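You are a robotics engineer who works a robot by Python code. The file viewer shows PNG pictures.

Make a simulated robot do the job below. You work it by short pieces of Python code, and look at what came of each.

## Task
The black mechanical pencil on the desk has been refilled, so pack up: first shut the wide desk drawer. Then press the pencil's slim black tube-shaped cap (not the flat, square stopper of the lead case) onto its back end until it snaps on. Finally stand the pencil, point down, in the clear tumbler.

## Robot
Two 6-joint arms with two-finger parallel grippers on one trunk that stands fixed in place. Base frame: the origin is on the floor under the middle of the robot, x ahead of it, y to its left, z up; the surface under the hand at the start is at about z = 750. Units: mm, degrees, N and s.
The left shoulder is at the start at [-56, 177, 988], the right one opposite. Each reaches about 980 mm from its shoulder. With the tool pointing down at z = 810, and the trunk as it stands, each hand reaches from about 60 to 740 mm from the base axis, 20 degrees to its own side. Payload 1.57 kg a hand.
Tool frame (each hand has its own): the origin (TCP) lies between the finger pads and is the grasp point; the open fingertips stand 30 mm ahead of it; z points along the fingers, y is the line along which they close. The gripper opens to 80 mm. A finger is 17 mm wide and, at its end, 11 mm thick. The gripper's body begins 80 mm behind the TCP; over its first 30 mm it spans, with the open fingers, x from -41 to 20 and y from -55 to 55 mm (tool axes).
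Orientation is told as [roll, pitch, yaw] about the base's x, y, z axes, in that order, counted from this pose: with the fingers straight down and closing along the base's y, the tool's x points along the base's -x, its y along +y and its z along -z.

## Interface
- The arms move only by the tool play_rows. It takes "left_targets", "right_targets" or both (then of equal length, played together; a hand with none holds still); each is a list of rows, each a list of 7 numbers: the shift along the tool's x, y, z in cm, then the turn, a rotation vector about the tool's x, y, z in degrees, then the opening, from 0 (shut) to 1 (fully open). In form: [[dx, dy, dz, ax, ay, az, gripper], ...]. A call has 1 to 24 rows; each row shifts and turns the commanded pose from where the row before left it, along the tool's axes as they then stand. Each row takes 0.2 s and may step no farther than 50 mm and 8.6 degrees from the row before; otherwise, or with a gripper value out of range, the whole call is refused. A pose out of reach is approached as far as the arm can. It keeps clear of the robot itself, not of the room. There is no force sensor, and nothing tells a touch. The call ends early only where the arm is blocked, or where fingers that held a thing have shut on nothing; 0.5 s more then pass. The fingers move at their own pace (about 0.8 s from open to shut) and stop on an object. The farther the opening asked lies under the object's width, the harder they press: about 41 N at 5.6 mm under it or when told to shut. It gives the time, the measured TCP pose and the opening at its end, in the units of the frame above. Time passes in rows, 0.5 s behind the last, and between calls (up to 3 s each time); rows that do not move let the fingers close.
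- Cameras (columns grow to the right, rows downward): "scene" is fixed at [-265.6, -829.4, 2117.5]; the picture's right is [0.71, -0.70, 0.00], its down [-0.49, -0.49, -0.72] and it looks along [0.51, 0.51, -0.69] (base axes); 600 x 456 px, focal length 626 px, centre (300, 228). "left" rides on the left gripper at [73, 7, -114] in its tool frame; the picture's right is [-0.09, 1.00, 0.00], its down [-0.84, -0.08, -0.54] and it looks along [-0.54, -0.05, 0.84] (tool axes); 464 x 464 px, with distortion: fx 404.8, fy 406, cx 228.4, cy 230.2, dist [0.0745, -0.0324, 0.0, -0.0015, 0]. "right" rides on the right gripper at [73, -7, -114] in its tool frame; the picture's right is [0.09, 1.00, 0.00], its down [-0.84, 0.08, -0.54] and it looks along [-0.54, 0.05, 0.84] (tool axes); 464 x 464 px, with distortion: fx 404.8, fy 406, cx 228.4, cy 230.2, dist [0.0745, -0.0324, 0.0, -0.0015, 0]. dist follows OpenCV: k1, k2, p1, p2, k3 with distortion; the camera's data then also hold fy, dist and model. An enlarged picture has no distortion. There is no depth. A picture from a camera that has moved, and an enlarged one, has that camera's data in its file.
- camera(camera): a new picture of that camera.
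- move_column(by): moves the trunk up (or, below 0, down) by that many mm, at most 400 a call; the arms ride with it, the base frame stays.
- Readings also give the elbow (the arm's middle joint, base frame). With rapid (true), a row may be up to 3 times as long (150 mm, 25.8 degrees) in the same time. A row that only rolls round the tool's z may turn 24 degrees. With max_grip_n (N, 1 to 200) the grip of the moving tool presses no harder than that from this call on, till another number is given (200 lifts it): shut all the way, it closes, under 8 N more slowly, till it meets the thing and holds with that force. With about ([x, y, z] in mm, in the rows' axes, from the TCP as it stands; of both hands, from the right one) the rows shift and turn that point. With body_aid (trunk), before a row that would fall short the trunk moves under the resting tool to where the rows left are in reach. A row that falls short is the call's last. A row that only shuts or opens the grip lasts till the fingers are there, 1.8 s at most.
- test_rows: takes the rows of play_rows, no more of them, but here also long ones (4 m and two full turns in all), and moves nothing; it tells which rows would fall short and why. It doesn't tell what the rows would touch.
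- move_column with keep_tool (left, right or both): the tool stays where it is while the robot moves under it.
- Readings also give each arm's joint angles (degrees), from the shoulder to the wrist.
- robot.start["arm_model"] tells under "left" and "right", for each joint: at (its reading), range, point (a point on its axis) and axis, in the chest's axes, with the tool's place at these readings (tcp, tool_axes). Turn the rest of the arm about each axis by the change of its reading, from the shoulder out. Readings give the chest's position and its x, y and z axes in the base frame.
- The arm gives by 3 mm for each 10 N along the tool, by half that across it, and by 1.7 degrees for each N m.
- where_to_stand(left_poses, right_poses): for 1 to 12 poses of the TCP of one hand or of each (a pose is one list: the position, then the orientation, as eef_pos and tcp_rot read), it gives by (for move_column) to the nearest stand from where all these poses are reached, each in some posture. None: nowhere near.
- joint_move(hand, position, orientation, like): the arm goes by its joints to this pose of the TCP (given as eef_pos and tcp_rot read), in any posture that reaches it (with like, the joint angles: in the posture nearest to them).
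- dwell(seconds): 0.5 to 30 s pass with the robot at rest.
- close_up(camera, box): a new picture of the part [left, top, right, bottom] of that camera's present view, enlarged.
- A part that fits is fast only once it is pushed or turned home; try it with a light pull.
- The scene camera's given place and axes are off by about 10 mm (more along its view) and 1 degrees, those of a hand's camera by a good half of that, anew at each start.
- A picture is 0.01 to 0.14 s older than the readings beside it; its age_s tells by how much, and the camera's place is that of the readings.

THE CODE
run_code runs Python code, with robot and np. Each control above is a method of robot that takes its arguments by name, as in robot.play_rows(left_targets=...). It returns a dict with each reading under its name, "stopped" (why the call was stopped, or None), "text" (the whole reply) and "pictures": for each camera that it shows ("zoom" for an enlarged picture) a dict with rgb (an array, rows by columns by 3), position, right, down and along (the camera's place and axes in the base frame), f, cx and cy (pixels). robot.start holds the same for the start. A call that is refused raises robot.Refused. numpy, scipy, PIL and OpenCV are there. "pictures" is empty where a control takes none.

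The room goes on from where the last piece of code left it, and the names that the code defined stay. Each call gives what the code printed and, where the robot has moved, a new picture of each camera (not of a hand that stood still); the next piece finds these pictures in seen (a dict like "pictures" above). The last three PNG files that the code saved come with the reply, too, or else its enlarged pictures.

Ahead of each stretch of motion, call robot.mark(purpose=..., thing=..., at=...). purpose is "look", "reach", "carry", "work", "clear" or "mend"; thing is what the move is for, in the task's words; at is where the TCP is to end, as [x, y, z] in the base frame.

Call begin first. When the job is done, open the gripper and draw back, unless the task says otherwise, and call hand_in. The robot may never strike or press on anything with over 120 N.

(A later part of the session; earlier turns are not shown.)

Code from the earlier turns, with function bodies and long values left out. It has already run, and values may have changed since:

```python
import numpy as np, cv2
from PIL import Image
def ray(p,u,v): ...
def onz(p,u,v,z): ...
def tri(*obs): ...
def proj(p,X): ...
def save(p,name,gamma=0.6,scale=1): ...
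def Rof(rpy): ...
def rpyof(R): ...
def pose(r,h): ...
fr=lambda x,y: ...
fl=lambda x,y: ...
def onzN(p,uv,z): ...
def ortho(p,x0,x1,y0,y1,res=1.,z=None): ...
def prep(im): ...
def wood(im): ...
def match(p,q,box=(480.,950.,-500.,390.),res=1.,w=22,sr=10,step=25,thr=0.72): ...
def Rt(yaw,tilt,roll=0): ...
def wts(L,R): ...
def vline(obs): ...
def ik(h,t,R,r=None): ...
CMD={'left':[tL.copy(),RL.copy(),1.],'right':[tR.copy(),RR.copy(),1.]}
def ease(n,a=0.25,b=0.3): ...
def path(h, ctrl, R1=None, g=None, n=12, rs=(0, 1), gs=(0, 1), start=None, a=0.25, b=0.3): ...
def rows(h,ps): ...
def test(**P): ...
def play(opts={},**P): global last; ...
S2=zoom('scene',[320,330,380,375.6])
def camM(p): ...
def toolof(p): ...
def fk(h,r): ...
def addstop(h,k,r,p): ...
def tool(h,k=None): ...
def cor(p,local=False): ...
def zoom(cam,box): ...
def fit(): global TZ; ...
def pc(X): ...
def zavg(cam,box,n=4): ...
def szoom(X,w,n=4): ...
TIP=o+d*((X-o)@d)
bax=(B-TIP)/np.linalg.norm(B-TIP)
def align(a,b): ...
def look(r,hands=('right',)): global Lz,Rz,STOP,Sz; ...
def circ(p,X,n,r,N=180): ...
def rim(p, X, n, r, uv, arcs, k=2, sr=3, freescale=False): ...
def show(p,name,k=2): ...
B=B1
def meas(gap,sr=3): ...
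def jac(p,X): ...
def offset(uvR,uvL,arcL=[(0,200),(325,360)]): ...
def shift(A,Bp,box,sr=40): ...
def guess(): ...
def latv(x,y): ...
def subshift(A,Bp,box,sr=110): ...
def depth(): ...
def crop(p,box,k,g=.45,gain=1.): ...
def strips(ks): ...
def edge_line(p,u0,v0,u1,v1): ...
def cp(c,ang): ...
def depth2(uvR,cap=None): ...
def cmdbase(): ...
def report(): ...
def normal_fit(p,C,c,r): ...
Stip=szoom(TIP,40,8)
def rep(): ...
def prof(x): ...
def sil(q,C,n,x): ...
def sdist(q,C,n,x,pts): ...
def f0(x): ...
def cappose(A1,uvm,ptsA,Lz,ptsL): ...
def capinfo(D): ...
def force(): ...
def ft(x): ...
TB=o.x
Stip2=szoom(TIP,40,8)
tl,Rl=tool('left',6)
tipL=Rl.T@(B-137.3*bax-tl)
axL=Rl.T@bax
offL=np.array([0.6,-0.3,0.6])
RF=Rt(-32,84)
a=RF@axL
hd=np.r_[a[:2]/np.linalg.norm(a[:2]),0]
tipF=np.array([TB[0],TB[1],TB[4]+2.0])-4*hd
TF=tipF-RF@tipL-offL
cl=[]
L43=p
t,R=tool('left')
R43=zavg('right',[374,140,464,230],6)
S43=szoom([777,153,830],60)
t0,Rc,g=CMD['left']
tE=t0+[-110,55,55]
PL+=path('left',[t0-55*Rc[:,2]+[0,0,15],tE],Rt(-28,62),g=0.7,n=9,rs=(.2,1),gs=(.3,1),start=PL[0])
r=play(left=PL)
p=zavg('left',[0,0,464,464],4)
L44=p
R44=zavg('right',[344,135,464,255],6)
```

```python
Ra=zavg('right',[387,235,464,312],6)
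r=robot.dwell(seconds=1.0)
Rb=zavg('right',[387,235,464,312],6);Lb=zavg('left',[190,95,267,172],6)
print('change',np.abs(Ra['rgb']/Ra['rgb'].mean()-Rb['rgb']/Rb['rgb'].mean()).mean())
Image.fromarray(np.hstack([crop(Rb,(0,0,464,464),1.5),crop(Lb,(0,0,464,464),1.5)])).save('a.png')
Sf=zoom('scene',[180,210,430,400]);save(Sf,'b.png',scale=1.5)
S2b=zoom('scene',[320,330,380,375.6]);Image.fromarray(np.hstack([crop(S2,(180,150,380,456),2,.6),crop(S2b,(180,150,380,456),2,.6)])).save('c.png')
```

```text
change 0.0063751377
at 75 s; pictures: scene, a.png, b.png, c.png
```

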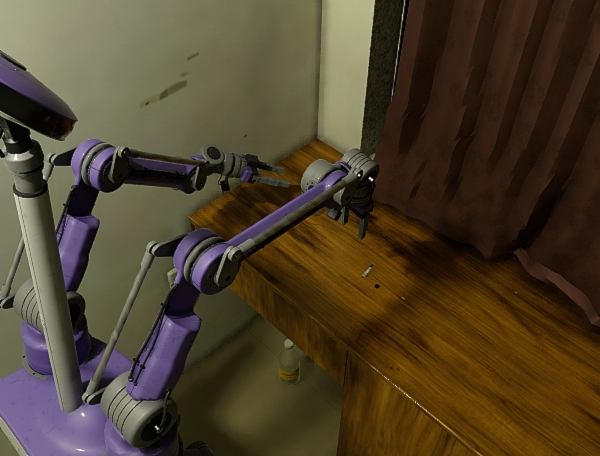

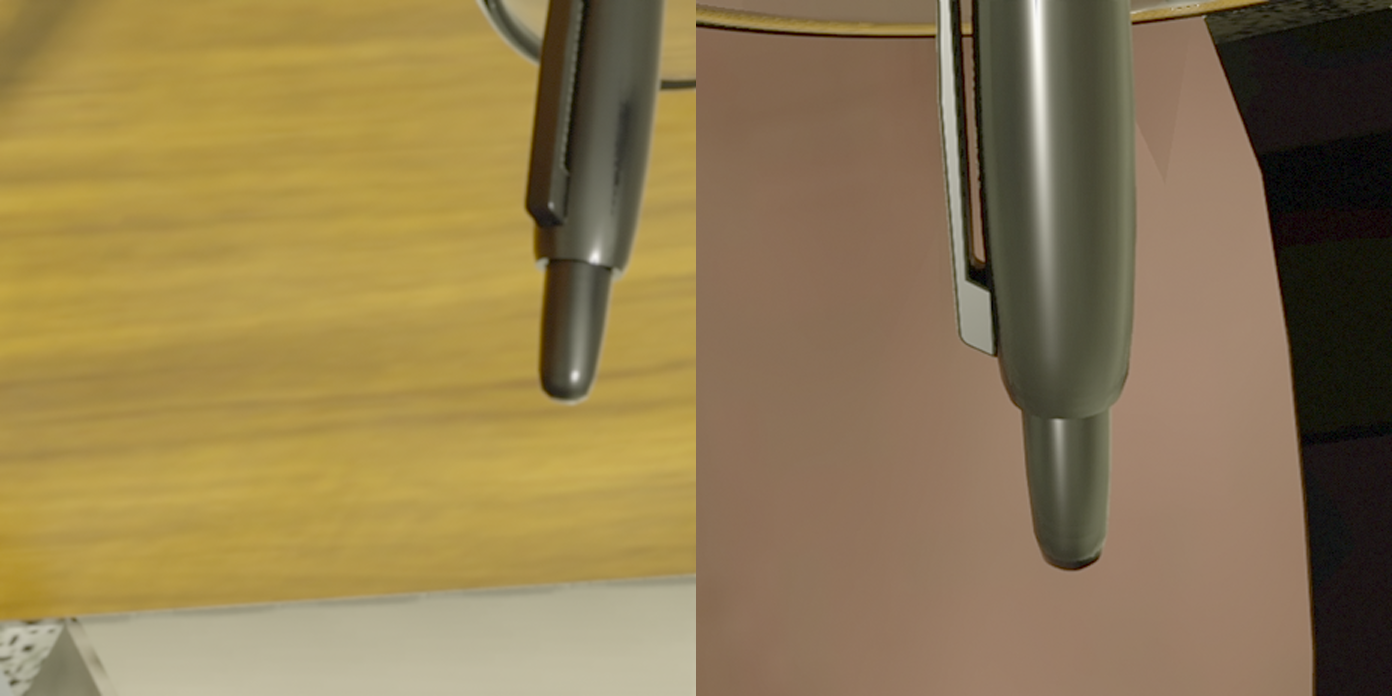

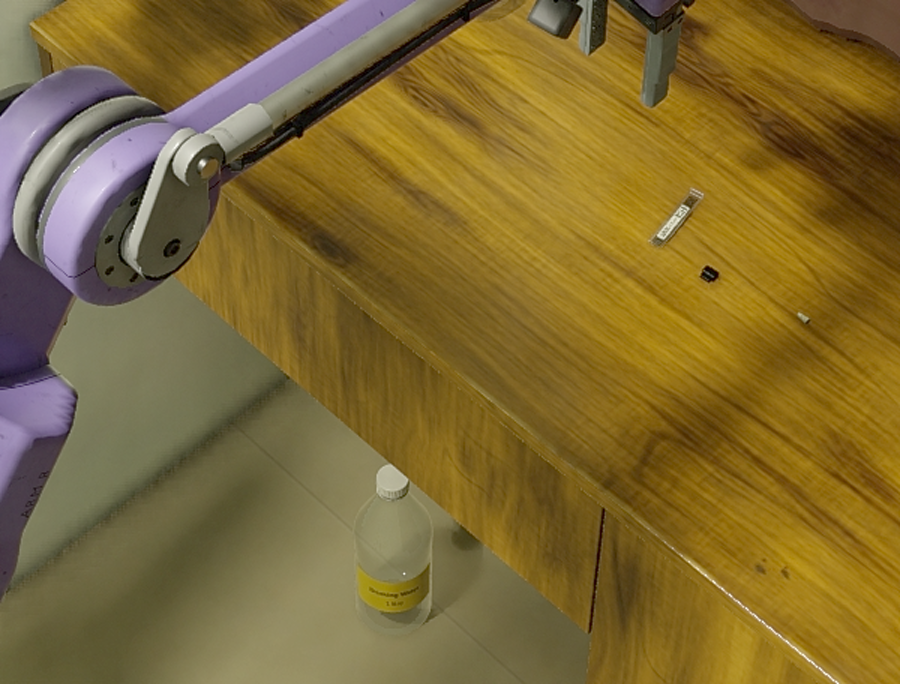

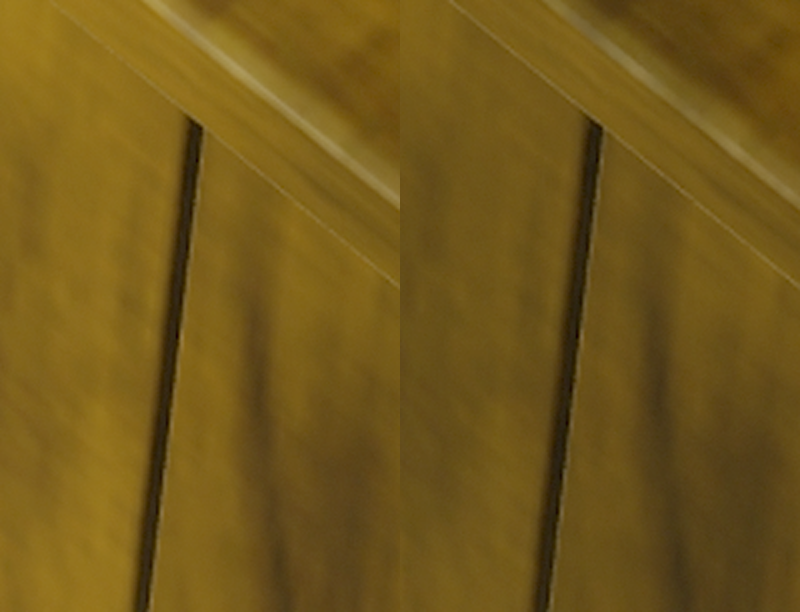

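Request:
hand_in()

```text
Handed in.
```

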